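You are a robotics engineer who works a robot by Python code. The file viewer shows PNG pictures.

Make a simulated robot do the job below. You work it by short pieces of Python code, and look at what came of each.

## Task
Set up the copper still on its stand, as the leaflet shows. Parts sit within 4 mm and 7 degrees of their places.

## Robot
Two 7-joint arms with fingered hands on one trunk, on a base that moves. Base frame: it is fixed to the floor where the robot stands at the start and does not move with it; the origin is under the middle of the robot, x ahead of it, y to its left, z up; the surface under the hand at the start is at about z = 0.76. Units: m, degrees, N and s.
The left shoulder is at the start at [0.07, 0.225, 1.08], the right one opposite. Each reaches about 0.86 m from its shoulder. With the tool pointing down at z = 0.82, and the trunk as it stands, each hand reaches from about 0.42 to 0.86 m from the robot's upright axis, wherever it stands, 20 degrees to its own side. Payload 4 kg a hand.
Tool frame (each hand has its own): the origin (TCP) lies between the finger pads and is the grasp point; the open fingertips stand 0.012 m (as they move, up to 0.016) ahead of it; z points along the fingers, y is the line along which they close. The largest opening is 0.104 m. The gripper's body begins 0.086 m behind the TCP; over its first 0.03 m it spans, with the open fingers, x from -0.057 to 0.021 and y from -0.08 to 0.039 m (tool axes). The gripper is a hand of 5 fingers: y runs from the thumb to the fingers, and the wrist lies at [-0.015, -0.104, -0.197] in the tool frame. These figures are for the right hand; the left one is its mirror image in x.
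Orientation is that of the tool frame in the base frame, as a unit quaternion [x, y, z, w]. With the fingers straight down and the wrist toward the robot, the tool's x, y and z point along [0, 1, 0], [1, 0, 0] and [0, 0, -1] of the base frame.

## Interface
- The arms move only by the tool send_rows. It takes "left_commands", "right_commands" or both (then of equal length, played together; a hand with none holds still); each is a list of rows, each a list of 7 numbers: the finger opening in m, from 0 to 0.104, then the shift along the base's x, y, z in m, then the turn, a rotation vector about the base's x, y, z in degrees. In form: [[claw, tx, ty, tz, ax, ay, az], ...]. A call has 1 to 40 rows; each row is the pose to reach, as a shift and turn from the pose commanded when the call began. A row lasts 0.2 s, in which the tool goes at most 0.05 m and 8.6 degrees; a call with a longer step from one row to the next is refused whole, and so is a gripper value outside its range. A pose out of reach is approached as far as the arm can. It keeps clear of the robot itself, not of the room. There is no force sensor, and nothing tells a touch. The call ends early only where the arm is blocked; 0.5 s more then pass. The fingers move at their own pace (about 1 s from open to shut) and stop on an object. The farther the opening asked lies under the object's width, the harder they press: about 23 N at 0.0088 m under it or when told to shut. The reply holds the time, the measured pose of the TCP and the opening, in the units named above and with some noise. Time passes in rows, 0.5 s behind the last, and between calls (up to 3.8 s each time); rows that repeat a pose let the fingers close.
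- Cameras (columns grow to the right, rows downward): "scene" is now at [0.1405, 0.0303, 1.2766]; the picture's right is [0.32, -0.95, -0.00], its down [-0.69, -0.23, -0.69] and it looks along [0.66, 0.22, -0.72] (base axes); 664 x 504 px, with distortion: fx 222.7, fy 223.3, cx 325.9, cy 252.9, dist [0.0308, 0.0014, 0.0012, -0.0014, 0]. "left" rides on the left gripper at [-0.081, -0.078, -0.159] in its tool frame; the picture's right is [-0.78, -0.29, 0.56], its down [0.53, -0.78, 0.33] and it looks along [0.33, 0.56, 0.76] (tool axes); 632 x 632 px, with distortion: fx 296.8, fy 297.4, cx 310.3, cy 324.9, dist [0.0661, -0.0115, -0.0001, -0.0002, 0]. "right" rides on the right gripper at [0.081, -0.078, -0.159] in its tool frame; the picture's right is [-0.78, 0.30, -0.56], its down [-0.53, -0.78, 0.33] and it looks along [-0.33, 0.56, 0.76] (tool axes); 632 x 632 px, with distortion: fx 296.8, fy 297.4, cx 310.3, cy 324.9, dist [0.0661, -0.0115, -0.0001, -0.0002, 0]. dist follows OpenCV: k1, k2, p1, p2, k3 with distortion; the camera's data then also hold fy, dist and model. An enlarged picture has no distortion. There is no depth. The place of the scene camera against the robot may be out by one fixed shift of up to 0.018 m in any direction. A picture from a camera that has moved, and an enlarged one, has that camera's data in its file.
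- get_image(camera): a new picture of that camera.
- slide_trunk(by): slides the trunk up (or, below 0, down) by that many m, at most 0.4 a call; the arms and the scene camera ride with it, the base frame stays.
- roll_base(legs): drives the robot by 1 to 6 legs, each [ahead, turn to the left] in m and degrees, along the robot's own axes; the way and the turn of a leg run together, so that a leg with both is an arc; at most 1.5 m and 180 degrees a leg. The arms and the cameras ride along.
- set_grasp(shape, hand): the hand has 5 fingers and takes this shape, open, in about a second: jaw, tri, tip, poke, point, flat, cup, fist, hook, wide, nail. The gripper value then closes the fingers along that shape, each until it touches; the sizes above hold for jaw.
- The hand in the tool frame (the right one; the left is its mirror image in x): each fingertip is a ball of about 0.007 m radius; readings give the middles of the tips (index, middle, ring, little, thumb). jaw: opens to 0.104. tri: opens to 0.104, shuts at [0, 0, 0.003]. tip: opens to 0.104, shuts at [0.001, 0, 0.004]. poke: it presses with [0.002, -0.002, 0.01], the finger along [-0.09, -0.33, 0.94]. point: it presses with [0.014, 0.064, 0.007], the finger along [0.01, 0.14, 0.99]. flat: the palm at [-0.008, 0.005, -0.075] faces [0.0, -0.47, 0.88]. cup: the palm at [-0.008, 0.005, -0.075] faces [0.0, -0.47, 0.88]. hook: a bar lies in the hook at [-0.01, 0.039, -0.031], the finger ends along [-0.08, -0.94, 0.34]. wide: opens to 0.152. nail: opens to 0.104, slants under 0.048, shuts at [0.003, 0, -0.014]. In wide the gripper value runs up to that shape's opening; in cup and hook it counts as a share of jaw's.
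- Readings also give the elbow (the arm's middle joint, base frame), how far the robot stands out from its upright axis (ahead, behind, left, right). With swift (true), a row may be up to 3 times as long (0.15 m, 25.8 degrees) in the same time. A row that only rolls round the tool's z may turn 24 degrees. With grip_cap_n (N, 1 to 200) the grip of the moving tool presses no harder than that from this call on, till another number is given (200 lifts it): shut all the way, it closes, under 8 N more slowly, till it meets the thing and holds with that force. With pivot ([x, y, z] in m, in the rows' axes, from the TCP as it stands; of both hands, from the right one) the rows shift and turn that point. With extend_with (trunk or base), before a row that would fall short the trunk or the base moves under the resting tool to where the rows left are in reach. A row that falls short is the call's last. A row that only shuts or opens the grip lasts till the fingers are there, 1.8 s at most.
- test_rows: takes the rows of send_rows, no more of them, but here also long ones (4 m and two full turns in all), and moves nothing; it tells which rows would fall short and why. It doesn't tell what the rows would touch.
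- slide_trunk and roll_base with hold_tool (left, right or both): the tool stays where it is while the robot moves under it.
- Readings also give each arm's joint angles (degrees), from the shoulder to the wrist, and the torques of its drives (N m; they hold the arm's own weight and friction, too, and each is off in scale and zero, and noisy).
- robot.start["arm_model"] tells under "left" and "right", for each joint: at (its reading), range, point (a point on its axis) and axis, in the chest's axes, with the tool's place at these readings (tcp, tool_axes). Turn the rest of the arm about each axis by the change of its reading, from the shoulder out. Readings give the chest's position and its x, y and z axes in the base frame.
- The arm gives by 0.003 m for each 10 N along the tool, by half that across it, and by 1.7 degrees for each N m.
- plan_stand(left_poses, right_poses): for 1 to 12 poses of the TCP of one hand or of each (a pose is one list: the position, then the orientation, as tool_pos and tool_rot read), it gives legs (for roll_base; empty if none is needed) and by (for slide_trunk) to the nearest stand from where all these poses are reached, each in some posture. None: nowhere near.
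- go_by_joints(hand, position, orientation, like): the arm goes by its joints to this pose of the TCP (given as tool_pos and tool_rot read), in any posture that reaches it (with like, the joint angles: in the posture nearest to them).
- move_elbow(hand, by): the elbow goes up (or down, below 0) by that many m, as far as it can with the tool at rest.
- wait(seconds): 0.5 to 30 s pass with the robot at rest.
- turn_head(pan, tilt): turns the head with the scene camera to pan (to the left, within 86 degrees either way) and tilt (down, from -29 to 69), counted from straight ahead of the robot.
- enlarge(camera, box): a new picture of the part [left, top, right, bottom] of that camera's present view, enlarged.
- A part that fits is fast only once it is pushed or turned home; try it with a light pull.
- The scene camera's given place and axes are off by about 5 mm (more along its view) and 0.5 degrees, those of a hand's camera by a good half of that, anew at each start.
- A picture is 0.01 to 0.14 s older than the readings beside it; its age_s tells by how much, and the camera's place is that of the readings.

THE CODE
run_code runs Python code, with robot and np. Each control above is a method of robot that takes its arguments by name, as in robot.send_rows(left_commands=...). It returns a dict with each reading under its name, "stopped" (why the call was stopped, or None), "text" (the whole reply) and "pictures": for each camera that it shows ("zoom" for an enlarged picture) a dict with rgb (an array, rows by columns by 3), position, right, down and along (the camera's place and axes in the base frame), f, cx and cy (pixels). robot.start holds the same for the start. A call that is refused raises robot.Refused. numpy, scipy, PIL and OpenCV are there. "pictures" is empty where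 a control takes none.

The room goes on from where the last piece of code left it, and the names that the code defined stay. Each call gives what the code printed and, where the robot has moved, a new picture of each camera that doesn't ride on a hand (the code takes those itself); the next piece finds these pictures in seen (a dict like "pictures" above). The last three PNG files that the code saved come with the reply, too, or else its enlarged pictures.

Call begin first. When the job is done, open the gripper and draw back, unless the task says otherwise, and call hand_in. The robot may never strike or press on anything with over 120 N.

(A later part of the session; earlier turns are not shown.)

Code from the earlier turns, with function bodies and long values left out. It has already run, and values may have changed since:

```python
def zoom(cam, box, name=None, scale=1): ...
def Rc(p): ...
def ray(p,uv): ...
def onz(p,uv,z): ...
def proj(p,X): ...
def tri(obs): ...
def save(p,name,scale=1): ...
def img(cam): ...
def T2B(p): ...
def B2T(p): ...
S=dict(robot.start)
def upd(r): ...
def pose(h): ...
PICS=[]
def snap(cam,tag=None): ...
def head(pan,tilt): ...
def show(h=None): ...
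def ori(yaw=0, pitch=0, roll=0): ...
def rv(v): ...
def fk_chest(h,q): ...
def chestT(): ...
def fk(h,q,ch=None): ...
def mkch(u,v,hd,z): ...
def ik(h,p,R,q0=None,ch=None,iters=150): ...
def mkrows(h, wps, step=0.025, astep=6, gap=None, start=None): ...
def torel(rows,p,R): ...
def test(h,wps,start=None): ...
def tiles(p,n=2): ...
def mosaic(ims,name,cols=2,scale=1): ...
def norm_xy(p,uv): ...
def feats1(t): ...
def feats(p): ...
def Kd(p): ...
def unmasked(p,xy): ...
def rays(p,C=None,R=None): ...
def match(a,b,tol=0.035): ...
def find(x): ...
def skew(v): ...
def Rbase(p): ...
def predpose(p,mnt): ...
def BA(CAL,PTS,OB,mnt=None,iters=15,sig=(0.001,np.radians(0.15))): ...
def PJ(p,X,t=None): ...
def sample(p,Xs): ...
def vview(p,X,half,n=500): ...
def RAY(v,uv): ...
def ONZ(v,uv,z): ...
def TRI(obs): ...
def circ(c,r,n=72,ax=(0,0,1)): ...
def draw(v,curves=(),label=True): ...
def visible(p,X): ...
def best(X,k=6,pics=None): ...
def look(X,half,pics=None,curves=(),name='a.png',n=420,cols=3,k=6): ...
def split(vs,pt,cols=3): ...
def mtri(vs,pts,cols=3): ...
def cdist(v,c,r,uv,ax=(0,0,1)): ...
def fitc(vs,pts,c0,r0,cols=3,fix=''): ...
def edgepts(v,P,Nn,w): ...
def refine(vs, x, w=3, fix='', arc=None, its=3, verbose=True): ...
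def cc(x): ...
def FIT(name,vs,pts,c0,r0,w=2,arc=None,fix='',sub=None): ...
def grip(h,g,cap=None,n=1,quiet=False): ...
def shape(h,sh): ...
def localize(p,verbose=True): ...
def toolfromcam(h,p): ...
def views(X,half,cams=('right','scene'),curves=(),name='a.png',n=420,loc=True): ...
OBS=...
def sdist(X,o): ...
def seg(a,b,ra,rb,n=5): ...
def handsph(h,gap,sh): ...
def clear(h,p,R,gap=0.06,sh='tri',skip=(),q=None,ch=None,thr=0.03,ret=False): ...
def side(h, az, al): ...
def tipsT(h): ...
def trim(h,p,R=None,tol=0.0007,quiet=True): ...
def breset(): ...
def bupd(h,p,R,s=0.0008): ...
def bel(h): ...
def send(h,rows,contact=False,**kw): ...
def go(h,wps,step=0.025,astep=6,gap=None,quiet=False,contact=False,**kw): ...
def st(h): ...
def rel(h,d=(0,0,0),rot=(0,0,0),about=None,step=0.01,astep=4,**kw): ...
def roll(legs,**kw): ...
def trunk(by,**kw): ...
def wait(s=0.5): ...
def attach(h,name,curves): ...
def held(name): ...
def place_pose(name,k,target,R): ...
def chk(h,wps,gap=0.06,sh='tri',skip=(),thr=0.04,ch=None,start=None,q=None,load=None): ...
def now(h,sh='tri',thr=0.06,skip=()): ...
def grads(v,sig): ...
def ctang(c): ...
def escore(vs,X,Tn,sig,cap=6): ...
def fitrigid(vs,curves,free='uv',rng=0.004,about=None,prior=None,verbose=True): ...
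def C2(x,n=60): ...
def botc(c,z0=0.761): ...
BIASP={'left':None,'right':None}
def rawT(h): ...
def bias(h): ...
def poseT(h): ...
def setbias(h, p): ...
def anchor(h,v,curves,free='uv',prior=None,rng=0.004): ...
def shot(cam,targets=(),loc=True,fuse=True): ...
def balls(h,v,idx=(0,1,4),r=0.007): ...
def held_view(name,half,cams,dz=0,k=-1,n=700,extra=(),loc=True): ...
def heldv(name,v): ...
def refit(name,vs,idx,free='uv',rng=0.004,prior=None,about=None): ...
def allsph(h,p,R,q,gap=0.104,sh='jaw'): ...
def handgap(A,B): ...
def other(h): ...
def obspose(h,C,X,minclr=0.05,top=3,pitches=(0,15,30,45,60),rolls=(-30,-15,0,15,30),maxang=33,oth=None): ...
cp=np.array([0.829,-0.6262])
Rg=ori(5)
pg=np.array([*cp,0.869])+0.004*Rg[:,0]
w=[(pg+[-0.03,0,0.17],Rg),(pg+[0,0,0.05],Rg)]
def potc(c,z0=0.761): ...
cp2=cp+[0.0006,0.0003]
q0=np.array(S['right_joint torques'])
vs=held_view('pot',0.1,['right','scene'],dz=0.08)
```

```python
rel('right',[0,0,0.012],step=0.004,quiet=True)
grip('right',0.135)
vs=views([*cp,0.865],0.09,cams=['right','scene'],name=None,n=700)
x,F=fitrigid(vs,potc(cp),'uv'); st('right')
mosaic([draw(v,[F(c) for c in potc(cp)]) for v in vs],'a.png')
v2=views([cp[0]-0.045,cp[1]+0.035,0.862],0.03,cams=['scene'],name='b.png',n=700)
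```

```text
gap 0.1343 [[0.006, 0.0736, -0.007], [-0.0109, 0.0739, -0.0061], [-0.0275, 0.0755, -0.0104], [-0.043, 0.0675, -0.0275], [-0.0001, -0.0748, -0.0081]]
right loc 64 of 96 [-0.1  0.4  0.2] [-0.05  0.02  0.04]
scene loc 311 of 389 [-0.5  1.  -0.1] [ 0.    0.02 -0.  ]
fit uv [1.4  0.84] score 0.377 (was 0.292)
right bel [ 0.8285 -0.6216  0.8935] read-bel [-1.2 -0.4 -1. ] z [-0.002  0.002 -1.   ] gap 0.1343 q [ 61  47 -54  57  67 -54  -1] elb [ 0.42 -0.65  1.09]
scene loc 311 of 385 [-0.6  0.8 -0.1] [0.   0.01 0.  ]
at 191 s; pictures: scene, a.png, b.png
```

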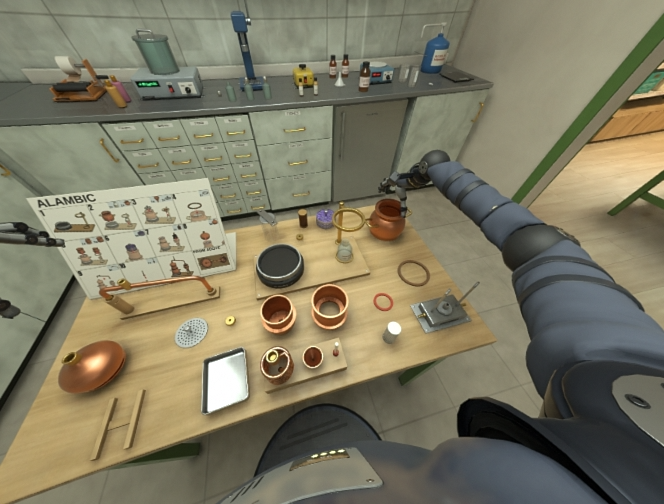

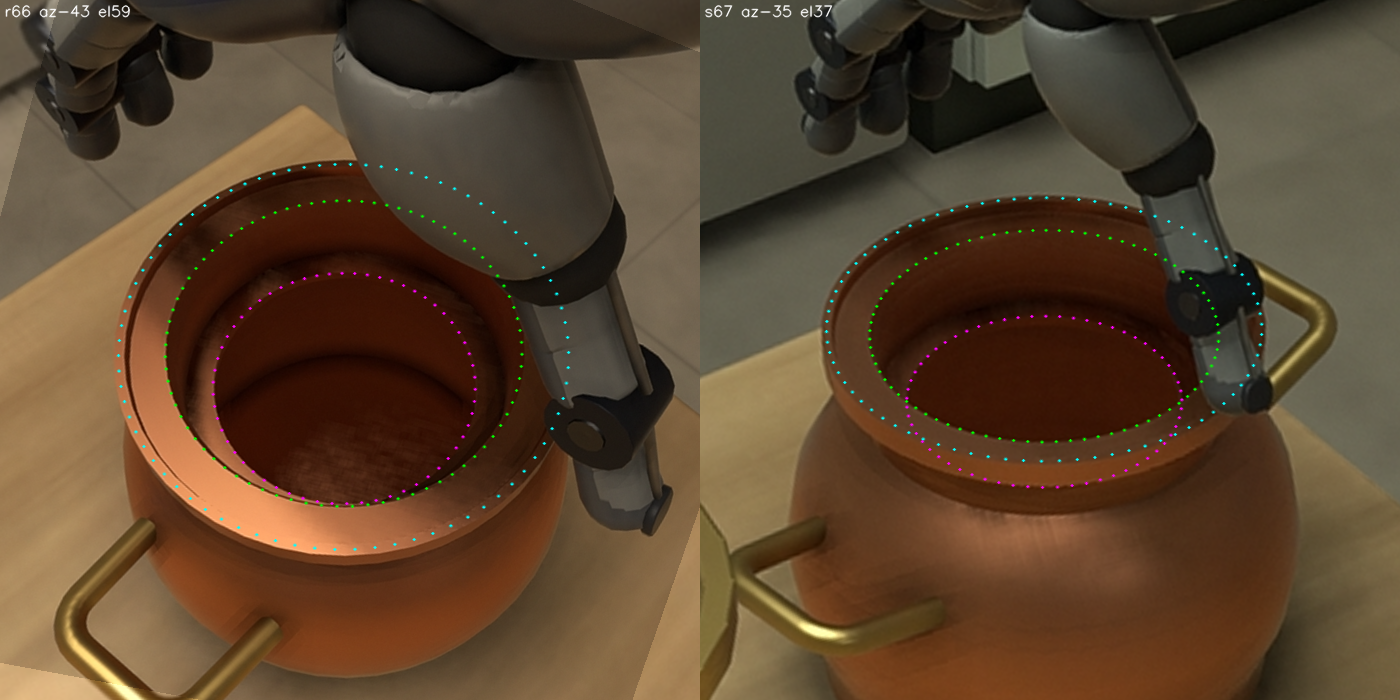

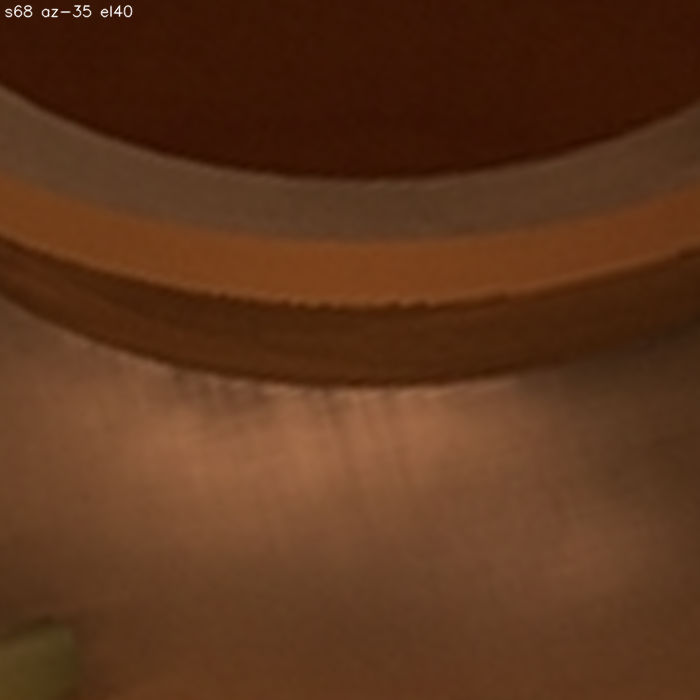

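```python
cp=cp+[0.0012,0.0007]
pg=np.array([*cp,0.865])+0.004*Rg[:,0]
go('right',[(pg,Rg)],step=0.01)
grip('right',0.12); 
def tq(): return np.array(S['right_joint torques'])
ims=[]
def logst(tag):
    print(tag,S['right_finger_gap'],np.array(S['right_fingertips'])[[0,1,2,4],1:].ravel().round(4),'dz %.1f'%((poseT('right')[0]-bel('right')[0])[2]*1000),tq())
    ims.append(zoom('scene',[362,192,416,242])['rgb'])
logst('open')
grip('right',0.0,quiet=True); logst('shut'); wait(0.5); logst('shut2')
for i in range(3):
    rel('right',[0,0,0.002],quiet=True,contact=True); logst('up%d'%i)
mosaic(ims,'a.png',3,0.8)
```

```text
right bel [ 0.83   -0.6218  0.8648] read-bel [ 0.9 -2.2 -1.5] z [ 0.002  0.    -1.   ] gap 0.1343 q [ 59  45 -53  53  67 -50  -3] elb [ 0.42 -0.64  1.08]
gap 0.1216 [[0.0062, 0.0643, -0.0012], [-0.0114, 0.0665, -0.0001], [-0.0265, 0.0678, -0.0046], [-0.0415, 0.0608, -0.0216], [0.0003, -0.0651, -0.0019]]
open 0.1216 [ 0.0643 -0.0012  0.0665 -0.0001  0.0678 -0.0046 -0.0651 -0.0019] dz -1.2 [17.59  5.07  6.42  4.97 -0.11  0.96 -0.05]
shut 0.1081 [ 0.0617  0.0013  0.0547  0.0042  0.0527 -0.0006 -0.0666 -0.0023] dz 0.4 [16.03  4.77  4.87  3.65 -0.22  0.33 -0.19]
shut2 0.1073 [ 0.0617  0.0013  0.0547  0.0042  0.0527 -0.0006 -0.0666 -0.0023] dz 0.9 [15.65  4.37  4.73  4.06 -0.18  0.39 -0.19]
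up0 0.1051 [ 0.0617  0.0013  0.0563  0.0044  0.054   0.0003 -0.0654 -0.0013] dz 0.6 [17.36  3.86  5.48  4.97  0.1   0.96 -0.11]
up1 0.1036 [ 0.0596  0.0021  0.0563  0.0044  0.0542  0.0004 -0.0653 -0.0002] dz -1.6 [18.56  3.39  5.8   4.71 -0.01  1.4  -0.13]
up2 0.1036 [ 0.0596  0.0021  0.0565  0.0038  0.0546  0.0009 -0.0642 -0.0001] dz -0.4 [18.49  4.66  6.74  5.34 -0.12  1.58 -0.02]
at 197 s; pictures: scene, a.png
```

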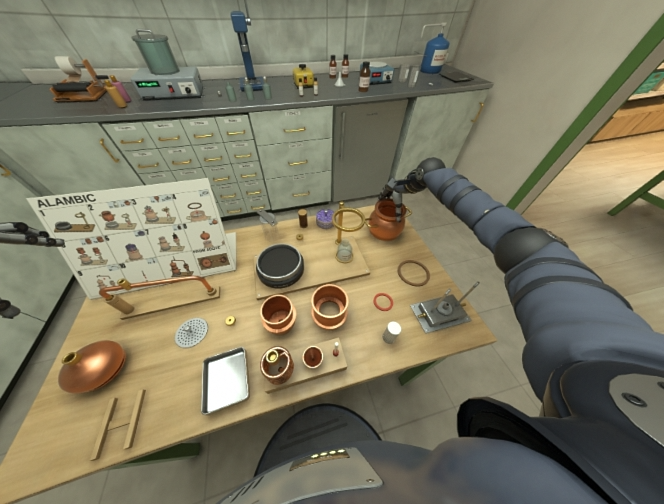

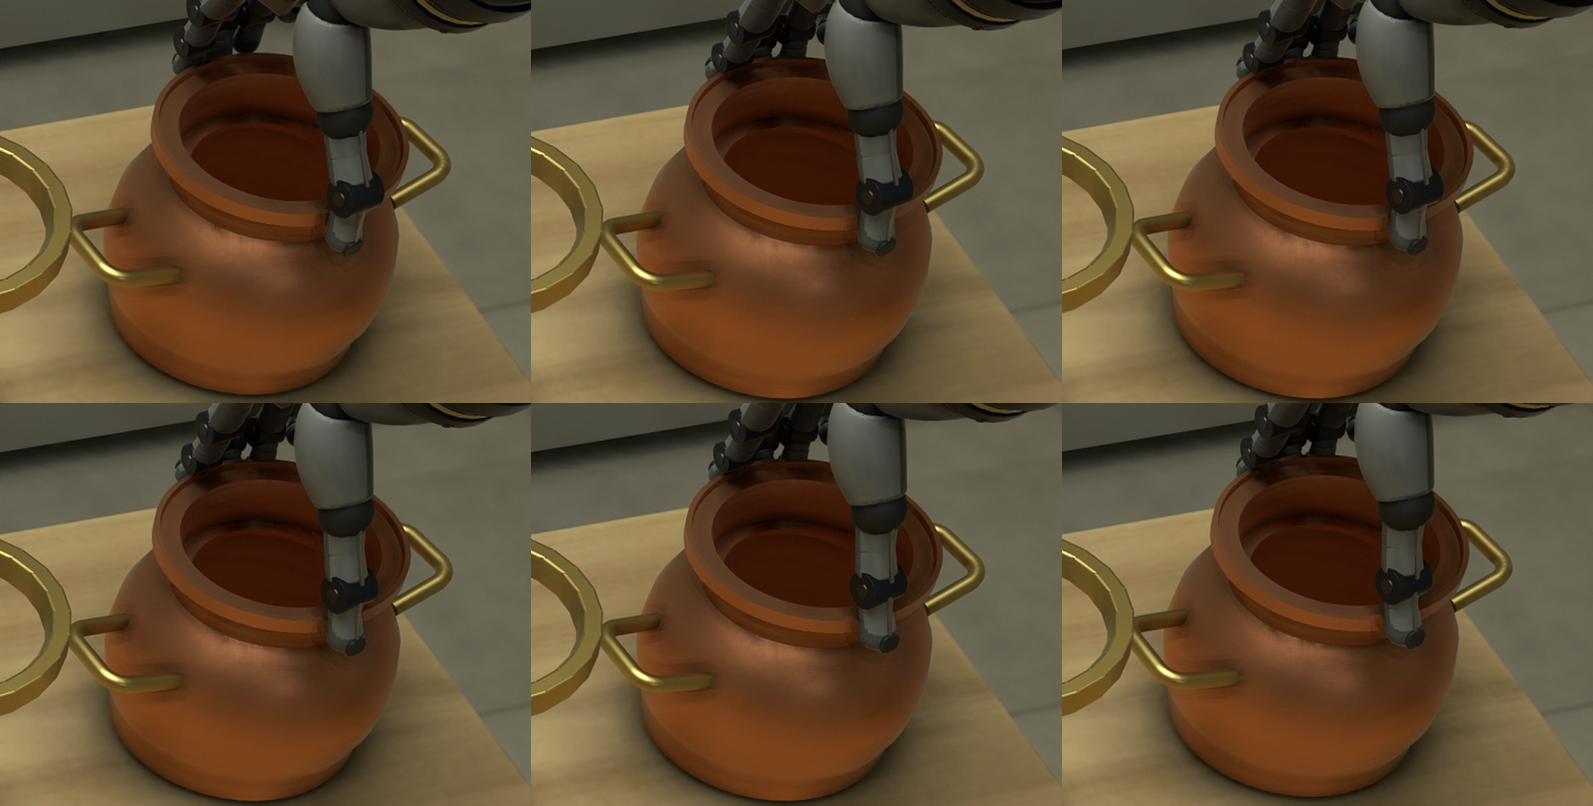

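```python
ims=[]
for i in range(3):
    rel('right',[0,0,0.003],quiet=True,contact=True); logst('up%d'%i)
wait(2); logst('wait')
mosaic(ims,'b.png',2,0.9)
vs=views([*cp,0.86],0.1,cams=['right','scene'],name=None,n=700)
st('right')
mosaic([draw(v,potc(cp)+balls('right',v,(0,1,2,4))) for v in vs],'a.png')
```

```text
up0 0.1035 [ 0.059   0.0022  0.0551  0.0038  0.0539  0.0011 -0.0636 -0.0004] dz -1.6 [19.12  4.39  6.57  5.55 -0.15  1.45 -0.03]
up1 0.0349 [ 0.0288  0.0048  0.0323  0.0035  0.0488  0.0006 -0.0248  0.0042] dz -3.0 [17.76  5.4   5.88  4.43 -0.16  0.47 -0.25]
up2 0.0091 [ 0.0046  0.0016  0.0043  0.0018  0.0392  0.001   0.001  -0.0036] dz 0.1 [15.13  5.44  4.95  4.36 -0.1   0.04 -0.17]
wait 0.0071 [ 0.0052  0.003   0.0019  0.0027  0.0392  0.001  -0.0028 -0.0016] dz 0.2 [14.61  5.77  4.49  3.51 -0.21 -0.23 -0.25]
right loc 54 of 84 [ 0.7 -0.   0.2] [-0.04  0.06 -0.04]
scene loc 313 of 384 [-0.5  1.  -0.2] [ 0.    0.02 -0.  ]
right bel [ 0.8303 -0.622   0.8801] read-bel [-0.2  1.1 -0.1] z [ 0.005 -0.001 -1.   ] gap 0.0071 q [ 60  46 -53  55  66 -52  -2] elb [ 0.42 -0.65  1.09]
at 201 s; pictures: scene, b.png, a.png
```

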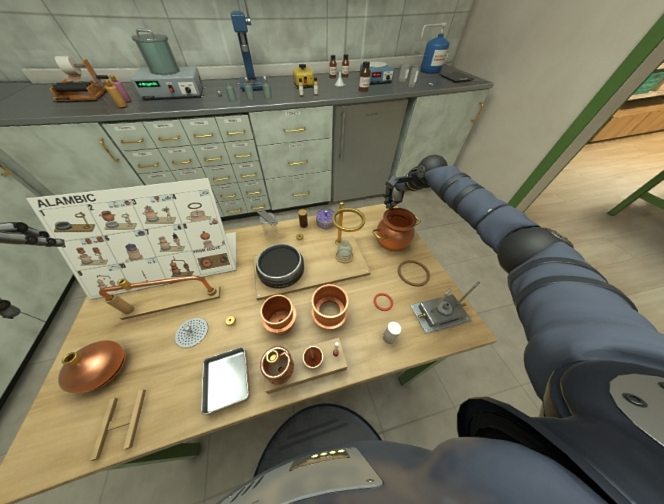

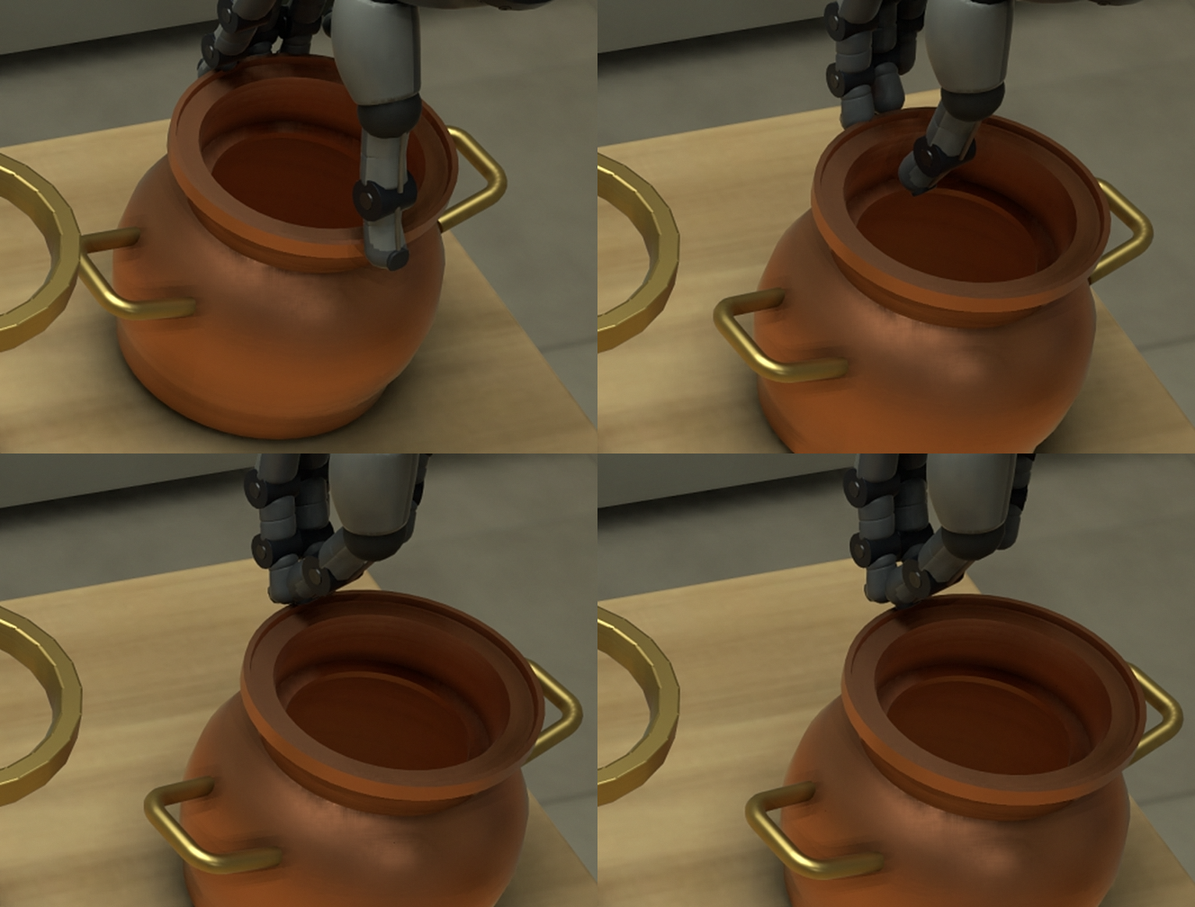

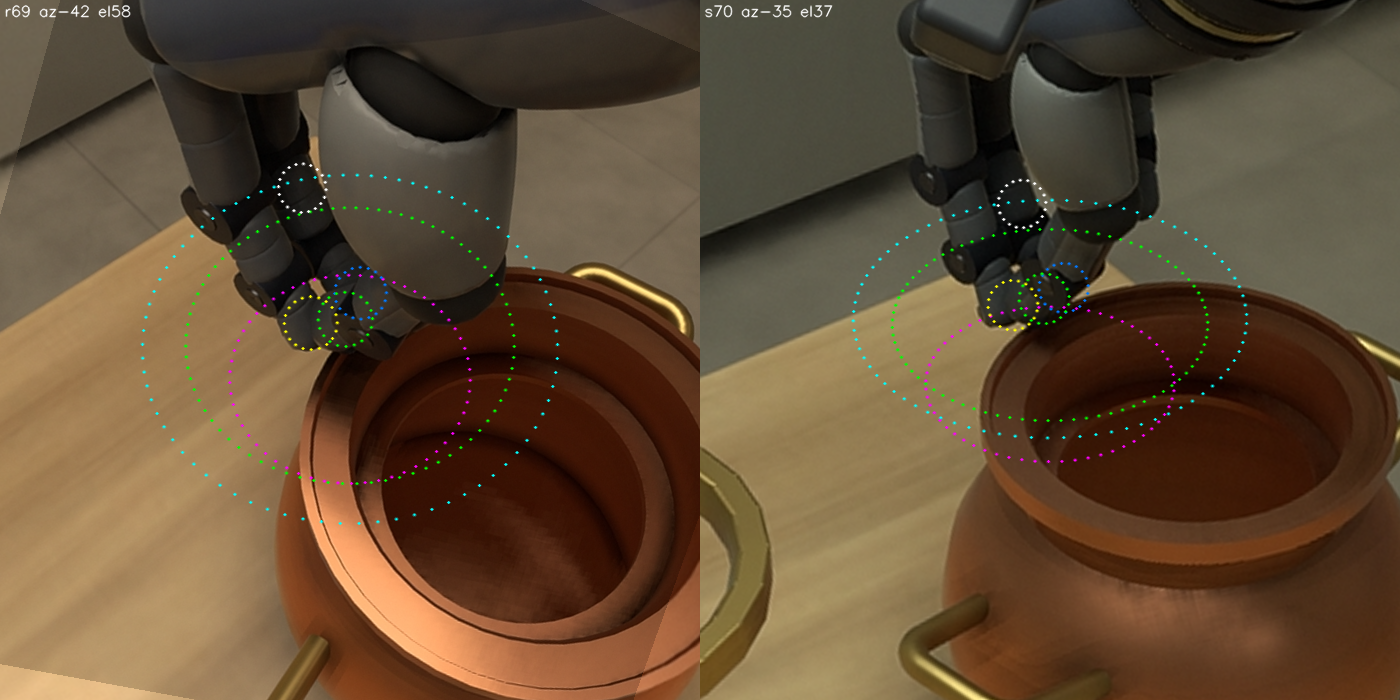

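```python
rel('right',[0,0,0.04],step=0.008,quiet=True)
grip('right',0.135,quiet=True)
rel('right',[-0.05,0,0.03],step=0.015)
cp=np.array([0.775,-0.625])
vs=views([*cp,0.85],0.11,cams=['right','scene'],name=None,n=700)
x,F=fitrigid(vs,potc(cp),'uv',rng=0.01); cp=cp+x[:2]; print(cp)
mosaic([draw(v,potc(cp)) for v in vs],'a.png')
```

```text
right bel [ 0.7796 -0.622   0.9493] read-bel [-1.   0.3 -1.1] z [ 0.002 -0.003 -1.   ] gap 0.1343 q [ 59  58 -52  76  67 -60   8] elb [ 0.37 -0.69  1.11]
right loc 85 of 132 [-0.3 -0.1 -0.5] [ 0.06 -0.05 -0.09]
scene loc 324 of 398 [-0.9  0.8 -0.1] [0.01 0.01 0.01]
fit uv [-2.88 -7.68] score 0.446 (was 0.188)
[ 0.7721 -0.6327]
at 205 s; pictures: scene, a.png
```

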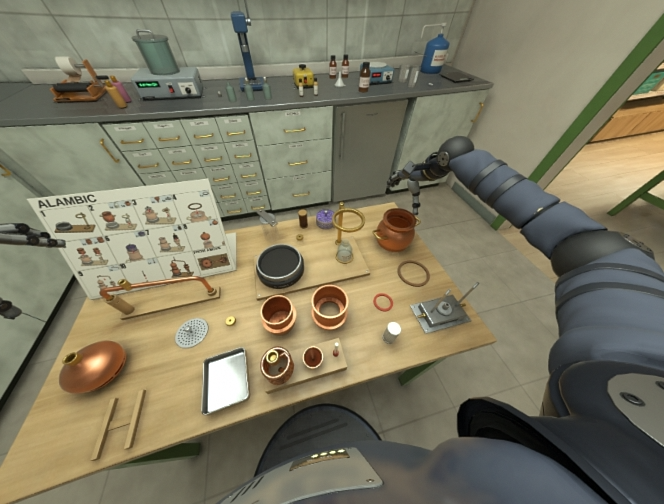

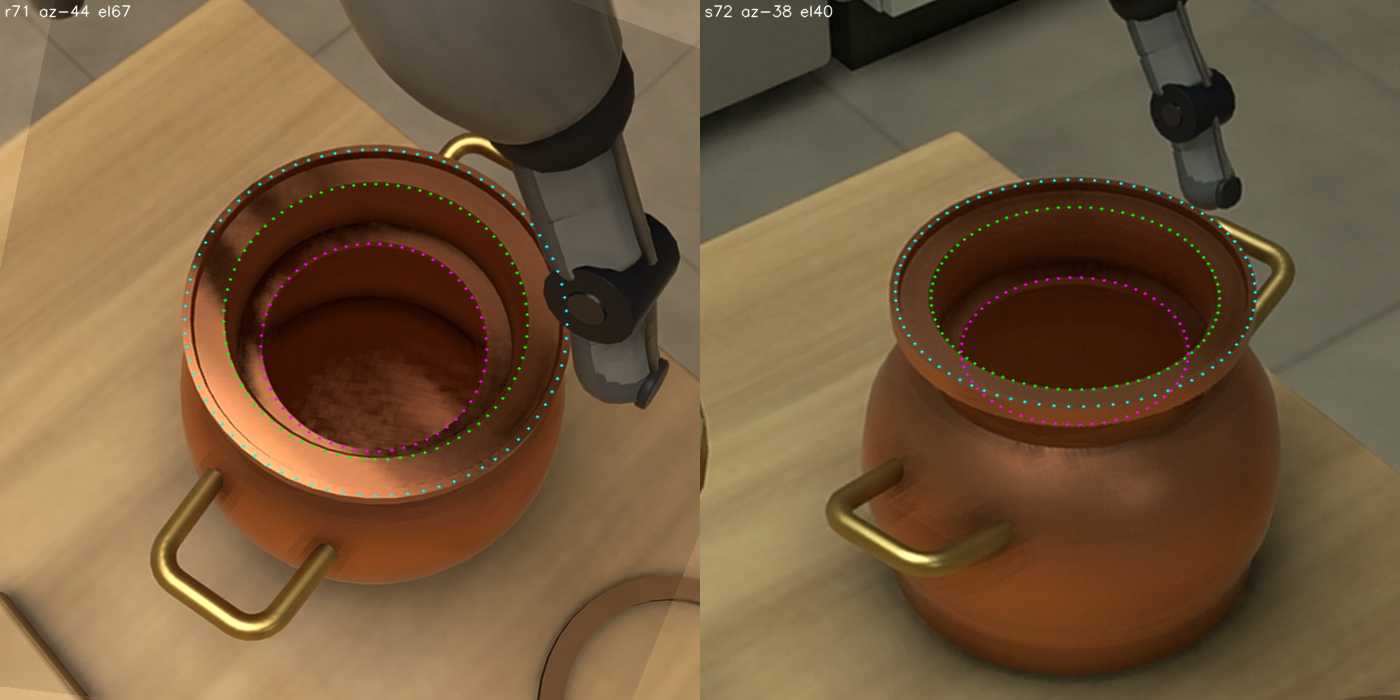

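```python
a=ONZ(vs[0],[(160,563),(254,632),(470,138)],0.833); print(a)
d=(a[0]+a[1])/2-[*cp,0.833]; print(np.degrees(np.arctan2(d[1],d[0])),np.linalg.norm(d)); d=a[0]-a[1]; print(np.degrees(np.arctan2(d[1],d[0]))+90)
a=ONZ(vs[1],[(836-700,510),(928-700,569)],0.833); d=(a[0]+a[1])/2-[*cp,0.833]; print(np.degrees(np.arctan2(d[1],d[0])),np.linalg.norm(d))
OBS['pot']=(*cp,0.07,0.76,0.874); OBS.pop('poth',None)
def potgrasp(c,z0,az,pl=5,pr=18,ro=18):
    e=np.array([np.cos(np.radians(az)),np.sin(np.radians(az)),0]); C=np.array([*c,z0])
    Rl=ori(az-180,pl,ro); Rr=ori(az,pr,-ro)
    return (C+0.0478*e+[0,0,0.1005]-0.0035*Rl[:,2],Rl),(C-0.0478*e+[0,0,0.1005]-0.0035*Rr[:,2],Rr)
qL=[70,45,-60,90,90,-70,-30]; qR=[70,45,-55,90,90,-70,-30]
for (u,v,hd,z),az in [((0.15,-0.33,-15,1.2),90),((0.15,-0.4,-15,1.2),90),((0.15,-0.4,-20,1.2),80),((0.17,-0.38,-15,1.2),85)]:
    ch=mkch(u,v,hd,z); print('---',u,v,hd,z,az)
    for c,z0,a_ in [(cp,0.761,az),(cp,1.0,az),((0.733,-0.199),0.8167,az-15)]:
        L,Rr=potgrasp(c,z0,a_)
        for h,(p,R),q0 in [('left',L,qL),('right',Rr,qR)]:
            q,e,ea=ik(h,p,R,q0=q0,ch=ch); out,_,_=clear(h,p,R,0.03,'tri',['pot'],q=q,ch=ch,thr=0.045,ret=True); print(h,'%.3f %.0f'%(e,ea),q.round(0),out)
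```

```text
[[ 0.7698 -0.5395  0.833 ]
 [ 0.7348 -0.5466  0.833 ]
 [ 0.8102 -0.7217  0.833 ]]
102.46860551607587 0.09179362655836593
101.44630705251176
102.23602256023568 0.09103693784310668
--- 0.15 -0.33 -15 1.2 90
left 0.000 0 [ 63.   5. -69.  58.  65. -45. -35.] [(14, 'ring', 'wrist')]
right 0.015 1 [  65.   16.  -32.   20.   92.  -87. -119.] []
left 0.000 0 [ 88.   7. -69.  63.  79. -62. -26.] []
right 0.000 0 [ 85.  20. -43.  28. 105. -97. -97.] []
left 0.000 0 [ 35.  62. -32.  91. 105. -71. -84.] [(28, 'leaf', 'wrist')]
right 0.000 0 [ 61.   2. -74.  78.  62. -39. -25.] []
--- 0.15 -0.4 -15 1.2 90
left 0.000 0 [ 59.  17. -65.  72.  64. -48. -35.] [(14, 'ring', 'wrist')]
right 0.000 0 [  61.   13.  -36.   30.   95.  -82. -111.] []
left 0.000 0 [ 86.  19. -67.  77.  80. -65. -25.] []
right 0.000 0 [ 79.  21. -45.  47. 107. -88. -85.] []
left 0.000 0 [ 28.  65. -23.  85. 109. -76. -94.] [(28, 'leaf', 'wrist')]
right 0.000 0 [ 64.  -9. -80.  69.  59. -36. -18.] []
--- 0.15 -0.4 -20 1.2 80
left 0.000 0 [ 57.  22. -60.  71.  75. -52. -52.] [(15, 'ring', 'wrist'), (43, 'post', 'wrist')]
right 0.000 0 [ 57.  12. -38.  42.  94. -72. -99.] []
left 0.000 0 [ 83.  25. -62.  76.  87. -68. -39.] []
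right 0.000 0 [ 77.  19. -45.  55. 102. -80. -74.] []
left 0.000 0 [  23.   69.  -18.   81.  114.  -83. -104.] [(8, 'leaf', 'wrist')]
right 0.000 0 [ 64. -15. -83.  69.  42. -38.   2.] []
--- 0.17 -0.38 -15 1.2 85
left 0.000 0 [ 59.  15. -66.  70.  68. -49. -41.] [(14, 'ring', 'wrist')]
right 0.000 0 [  53.   22.  -36.   48.   97.  -77. -101.] []
left 0.000 0 [ 86.  17. -67.  75.  83. -65. -29.] []
right 0.000 0 [ 75.  29. -44.  60. 107. -84. -76.] []
left 0.000 0 [ 29.  66. -25.  88. 110. -77. -95.] [(18, 'leaf', 'wrist')]
right 0.000 0 [ 61.  -4. -79.  80.  44. -41.  -3.] []
at 205 s; pictures: none, as the robot has not moved
```

```python
OBS.pop('leaf',None)
for i in range(5): OBS['leaf%d'%i]=(0.795+i*0.025,0.98,-0.05,0.39,0.76,0.761+(i+1)*0.055)
ch=mkch(0.15,-0.4,-15,1.2)
for c,z0,a_ in [(cp,0.761,88),(cp,1.0,88),((0.733,-0.199),1.0,76),((0.733,-0.199),0.8167,76)]:
    L,Rr=potgrasp(c,z0,a_,0,20,12); sp_=[]
    for h,(p,R),q0 in [('left',L,qL),('right',Rr,qR)]:
        q,e,ea=ik(h,p,R,q0=q0,ch=ch); out,_,_=clear(h,p,R,0.03,'tri',['pot'],q=q,ch=ch,thr=0.045,ret=True); print(h,'%.3f %.0f'%(e,ea),q.round(0),out)
        sp_.append(np.vstack([np.c_[v[:,:3]@R.T+p,v[:,3]] for v in handsph(h,0.032,'tri').values()]))
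    print('hand gap',handgap(*sp_))
go('right',[([0.72,-0.62,1.08],ori(20,5))],step=0.025)
shape('right','tri'); grip('right',0.032,quiet=True); shape('left','tri'); grip('left',0.032)
go('left',[([0.6,0.1,1.13],ori(-30,10))],step=0.025)
trunk(0.03)
```

```text
left 0.000 0 [ 63.  13. -66.  63.  72. -56. -41.] [(31, 'ring', 'wrist')]
right 0.001 0 [  70.    6.  -29.    7.   88.  -87. -117.] []
hand gap 0.02036805848916179
left 0.000 0 [ 89.  14. -68.  66.  88. -71. -32.] []
right 0.000 0 [ 82.  18. -45.  38. 108. -93. -84.] []
hand gap 0.020368058489161796
left 0.000 0 [ 81.  71. -60.  84. 118. -91. -76.] []
right 0.000 0 [ 86.  -8. -75.  69.  86. -45. -19.] []
hand gap 0.020368058489161782
left 0.000 0 [ 41.  68. -39.  85. 108. -77. -88.] []
right 0.000 0 [ 64.  -9. -77.  64.  75. -36. -31.] []
hand gap 0.020368058489161782
right bel [ 0.7203 -0.6198  1.0799] read-bel [ 0.2  0.2 -0.1] z [ 0.082  0.029 -0.996] gap 0.1343 q [ 64  69 -43  88  84 -70  -6] elb [ 0.33 -0.73  1.15]
gap 0.031 [[-0.0093, 0.0212, 0.0024], [0.0097, 0.0214, 0.0036], [0.0246, -0.0077, -0.0568], [0.0371, -0.0075, -0.0613], [0.0005, -0.0214, 0.0025]]
left bel [0.6013 0.0993 1.1295] read-bel [ 0.8 -0.4 -0.3] z [ 0.154 -0.086 -0.984] gap 0.0338 q [ 73  82 -51 122  92 -64  10] elb [0.25 0.35 1.19]
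left T [0.6019 0.1006 1.1596] z [ 0.154 -0.089 -0.984] y [ 0.851 -0.494  0.178] gap 0.0338 q [73.0, 82.5, -50.8, 121.9, 92.0, -63.5, 10.5] elb [0.254 0.354 1.226]
right T [ 0.7221 -0.62    1.1082] z [ 0.081  0.029 -0.996] y [0.938 0.337 0.086] gap 0.0336 q [65.1, 69.4, -44.9, 88.0, 84.3, -69.2, -6.0] elb [ 0.325 -0.726  1.189]
base T [ 0.1339 -0.1993] 0.7 chest z 1.2302 clock 215.0
at 215 s; pictures: scene
```

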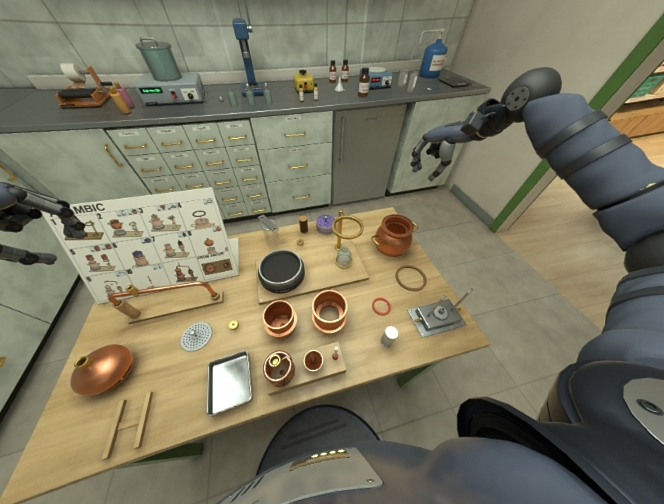

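```python
w=[([0.55,0.05,1.12],ori(-85,0,-25))]
chk('left',w,0.03); print(test('left',w))
go('left',w,step=0.025)
p=shot('left'); save(p,'a.png',1.5)
```

```text
rows 7 ik err 0.0000 q [ 77.  59. -61.  95. 128. -98. -34.] []
every row is in reach
left fingertips at the last pose, as now bent (base frame): [[0.5, 0.214, 1.121], [0.513, 0.22, 1.113], [0.536, 0.264, 1.16], [0.547, 0.271, 1.161], [0.486, 0.259, 1.118]]
left bel [0.5503 0.0493 1.1209] read-bel [ 0.1 -0.3  0.4] z [-0.422 -0.031 -0.906] gap 0.0338 q [  74   58  -56   94  126 -100  -32] elb [0.38 0.3  1.19]
left loc 25 of 39 [-0.3  0.4 -0.1] [-0.   -0.06 -0.08]
at 218 s; pictures: scene, a.png
```

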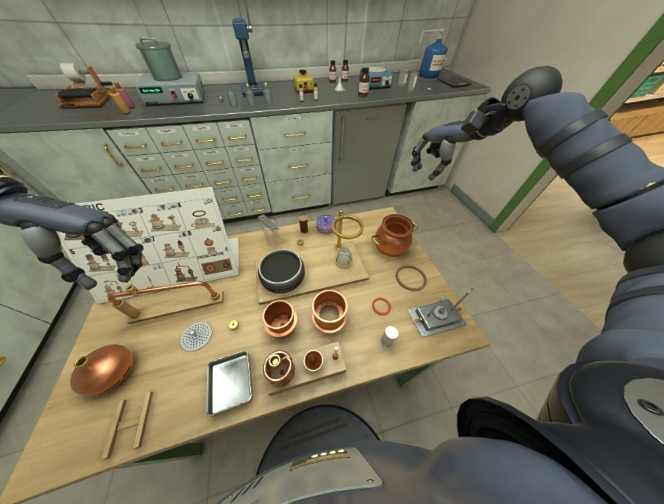

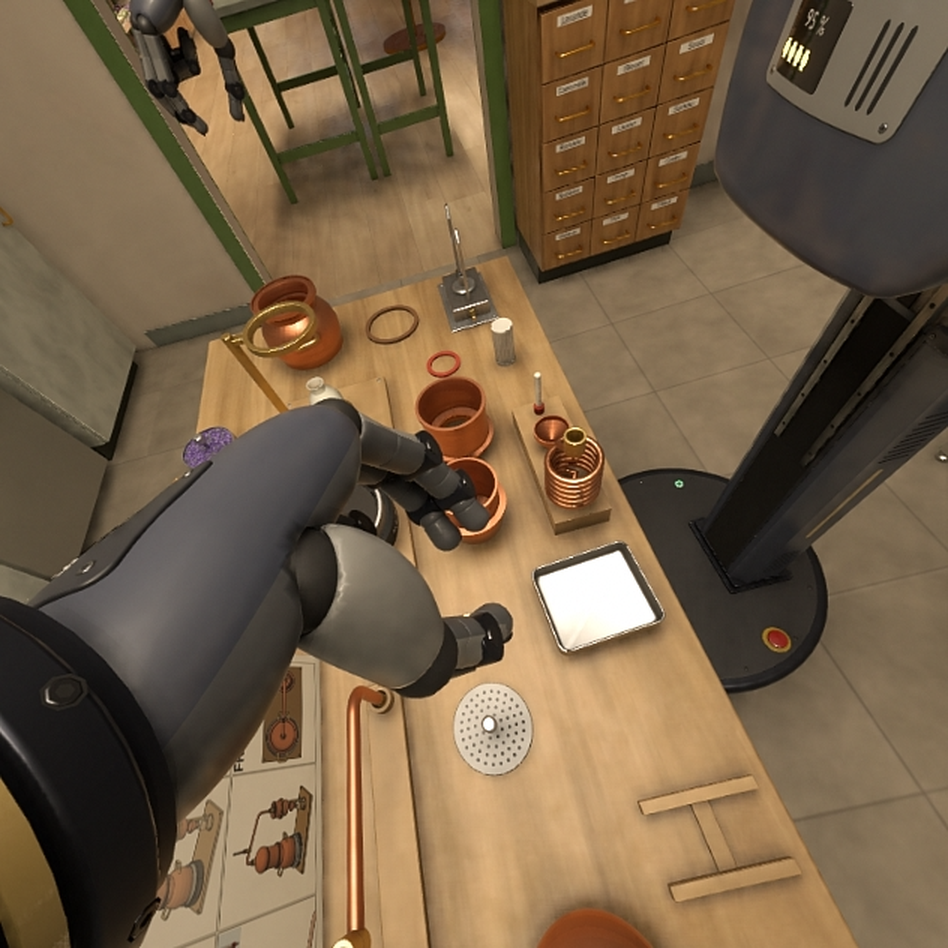

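```python
look([0.4,-0.67,0.2],0.3,pics=[PICS[31],PICS[27],PICS[28]],name='a.png',curves=[np.array([[0.402,-0.674,0]]),circ([0.2,-0.37,0.0],0.28)],n=500)
for b in [(0.2,-0.37,-10,1.2),(0.2,-0.37,-5,1.2)]:
  ch=mkch(*b); print(b)
  for c,z0,a_ in [(cp,0.761,86),(cp,1.0,86),((0.733,-0.199),1.0,74),((0.733,-0.199),0.8167,74)]:
    L,Rr=potgrasp(c,z0,a_,0,18,12)
    for h,(p,R),q0 in [('left',L,qL),('right',Rr,qR)]:
        q,e,ea=ik(h,p,R,q0=q0,ch=ch); out,_,_=clear(h,p,R,0.03,'tri',['pot'],q=q,ch=ch,thr=0.045,ret=True); print(h,'%.3f %.0f'%(e,ea),q.round(0),out)
```

```text
(0.2, -0.37, -10, 1.2)
left 0.000 0 [ 65.   4. -72.  63.  71. -54. -37.] [(32, 'ring', 'wrist')]
right 0.000 0 [ 49.  32. -36.  57. 102. -81. -95.] []
left 0.000 0 [ 91.   5. -71.  66.  89. -69. -28.] []
right 0.000 0 [ 73.  40. -45.  67. 114. -88. -72.] []
left 0.000 0 [ 80.  67. -60.  94. 118. -88. -69.] []
right 0.000 0 [ 84.   6. -73.  92.  72. -51.   1.] []
left 0.000 0 [ 46.  64. -46.  95. 106. -74. -81.] []
right 0.000 0 [ 58.   5. -74.  88.  54. -44.  -9.] []
(0.2, -0.37, -5, 1.2)
left 0.000 0 [ 66.  -4. -74.  55.  75. -53. -42.] [(32, 'ring', 'wrist')]
right 0.000 0 [ 42.  39. -30.  63. 103. -80. -94.] []
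left 0.000 0 [ 92.  -3. -72.  58.  91. -68. -33.] []
right 0.000 0 [ 69.  48. -41.  73. 115. -87. -70.] []
left 0.000 0 [ 83.  58. -63.  90. 117. -88. -70.] []
right 0.000 0 [ 83.  12. -71.  97.  68. -54.   5.] []
left 0.000 0 [ 54.  57. -53.  90. 105. -76. -81.] []
right 0.000 0 [ 57.  12. -72.  94.  50. -45.  -5.] []
at 218 s; pictures: a.png
```

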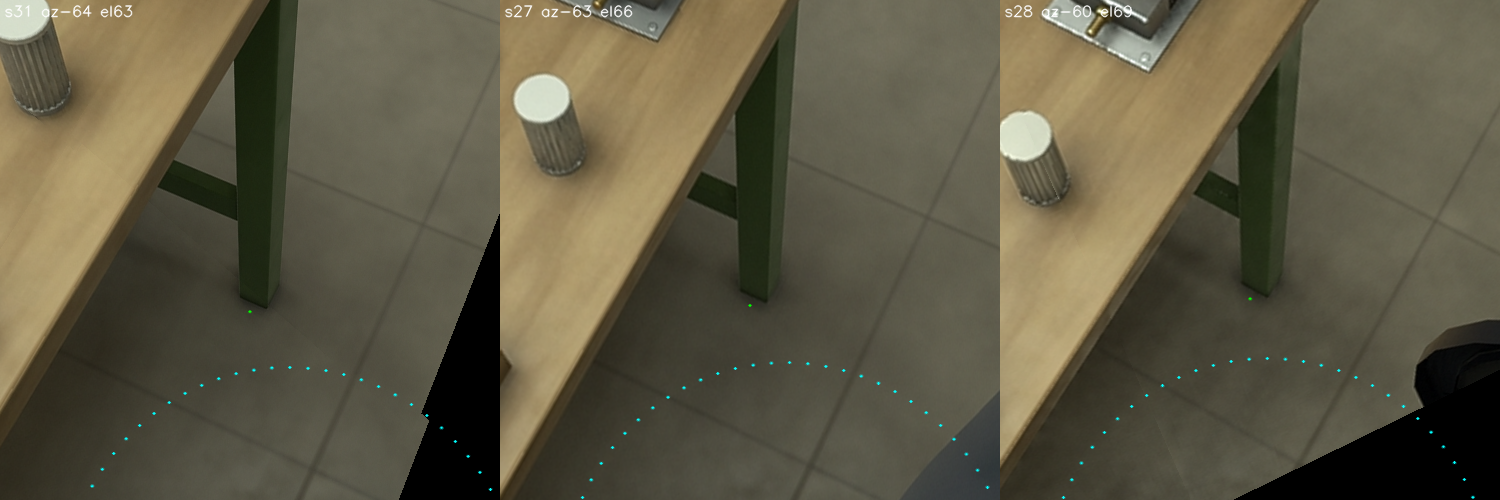

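```python
go('left',[([0.58,0.05,1.13],ori(-70,0,0))],step=0.025,quiet=True)
roll([[-0.08,0],[0,-52],[0.218,0],[0,41.3]])
head(-5,52)
```

```text
left T [ 0.6728 -0.2082  1.1282] z [ 0.003  0.006 -1.   ] y [ 0.163 -0.987 -0.005] gap 0.0338 q [73.0, 67.5, -51.1, 111.8, 108.9, -80.6, -25.7] elb [0.483 0.113 1.201]
right T [ 0.6924 -0.8928  1.1099] z [ 0.092  0.017 -0.996] y [0.981 0.168 0.094] gap 0.0336 q [65.1, 69.3, -44.6, 87.7, 84.7, -69.3, -6.8] elb [ 0.284 -0.918  1.188]
base T [ 0.1863 -0.3692] -9.9 chest z 1.2287 clock 225.7
at 227 s; pictures: scene
```

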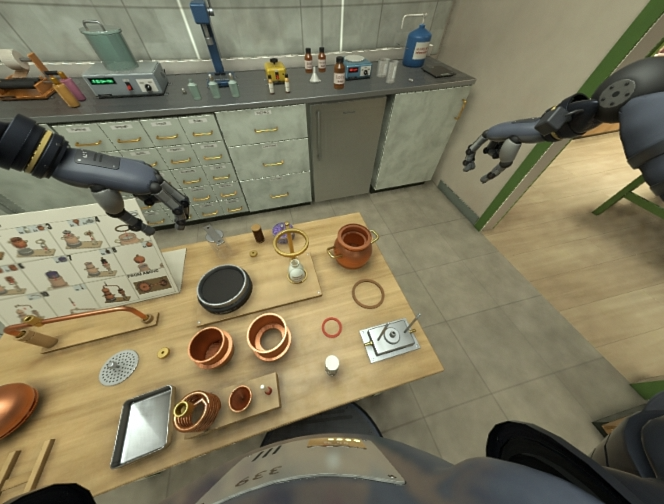

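```python
BIASP['left']=BIASP['right']=None; breset()
AZ=86
GL,GR=potgrasp(cp,0.761,AZ,0,18,12)
up=np.array([0,0,1.])
wr=[(GR[0]+[0,-0.06,0.18],GR[1]),(GR[0]+0.06*up,GR[1])]
wl=[(GL[0]+[0,0.03,0.2],GL[1]),(GL[0]+0.06*up,GL[1])]
chk('right',wr+[GR],0.032,skip=['pot']); chk('left',wl+[GL],0.032,skip=['pot'])
print(test('right',wr+[GR])); print(test('left',wl+[GL]))
```

```text
rows 16 ik err 0.0000 q [  51.   28.  -36.   46.  101.  -81. -103.] []
rows 21 ik err 0.0000 q [ 63.   2. -73.  55.  74. -51. -44.] [(32, 'ring', 'wrist', 20)]
every row is in reach
right fingertips at the last pose, as now bent (base frame): [[0.944, -0.349, 0.867], [0.959, -0.345, 0.871], [0.977, -0.389, 0.919], [0.988, -0.39, 0.927], [0.965, -0.39, 0.855]]
every row is in reach
left fingertips at the last pose, as now bent (base frame): [[0.93, -0.3, 0.861], [0.946, -0.295, 0.863], [0.94, -0.265, 0.924], [0.949, -0.261, 0.933], [0.924, -0.252, 0.862]]
at 227 s; pictures: scene
```

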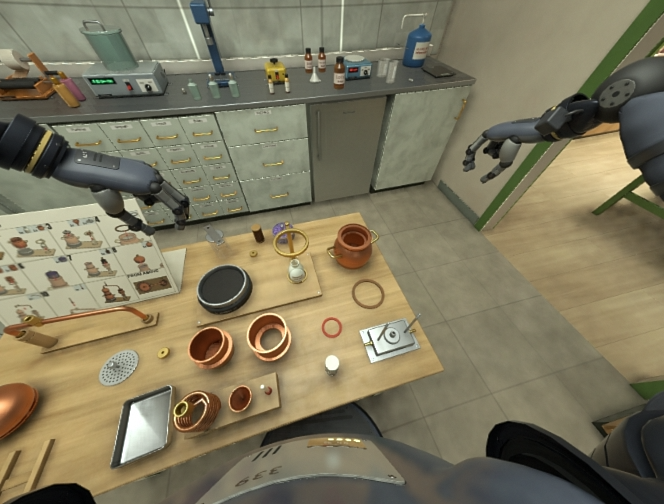

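```python
go('right',wr,step=0.025); go('left',wl,step=0.025); now('left'); now('right')
vs=views([*cp,0.875],0.09,cams=['right','left','scene'],name=None,n=520)
anchor('right',vs[0],potc(cp)); anchor('left',vs[1],potc(cp)); fitrigid(vs[2:],potc(cp)); st('right'); st('left')
mosaic([draw(v,potc(cp)+balls('right',v)+balls('left',v)) for v in vs],'a.png',3)
```

```text
right bel [ 0.7675 -0.6806  0.9237] read-bel [-0.2  0.3 -0.4] z [ 0.229  0.289 -0.93 ] gap 0.0336 q [ 55  33 -42  54 107 -80 -95] elb [ 0.42 -0.82  1.08]
left bel [ 0.7737 -0.5839  0.924 ] read-bel [-0.4  0.4 -0.3] z [ 0.208 -0.017 -0.978] gap 0.0333 q [ 68   4 -72  61  75 -56 -38] elb [ 0.6  -0.21  1.11]
ik err 0.0000 0.0 [ 68.   4. -72.  61.  75. -56. -38.] elb [ 0.6  -0.21  1.11] [(39, 'pot', 'fing')]
ik err 0.0000 0.0 [ 55.  34. -45.  54. 109. -79. -95.] elb [ 0.42 -0.81  1.08] [(32, 'pot', 'fing')]
right loc 14 of 32 [ 0.3 -0.5  0.3] [ 0.08  0.03 -0.05]
left loc 7 of 13 [-1.4  1.7 -0.1] [-0.08  0.04 -0.06]
scene loc 169 of 235 [ 0.1  1.1 -0.6] [0.01 0.03 0.01]
fit uv [-1.79 -1.07] score 0.557 (was 0.359)
bias [1.5 1.4 1.3] [2.4 1.5 0.1]
fit uv [-0.61 -2.86] score 0.443 (was 0.244)
bias [-0.4  2.7  0.1] [1.7 2.6 0.3]
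fit uv [-0.26  0.56] score 0.496 (was 0.467)
right bel [ 0.7701 -0.6805  0.9235] read-bel [-0.4 -0.   0.6] z [ 0.232  0.288 -0.929] gap 0.0327 q [ 55  34 -45  54 109 -79 -95] elb [ 0.42 -0.81  1.08]
left bel [ 0.775  -0.5809  0.924 ] read-bel [-1.   0.1 -0.1] z [ 0.208 -0.017 -0.978] gap 0.0333 q [ 68   4 -72  61  75 -56 -38] elb [ 0.6  -0.21  1.11]
at 236 s; pictures: scene, a.png
```

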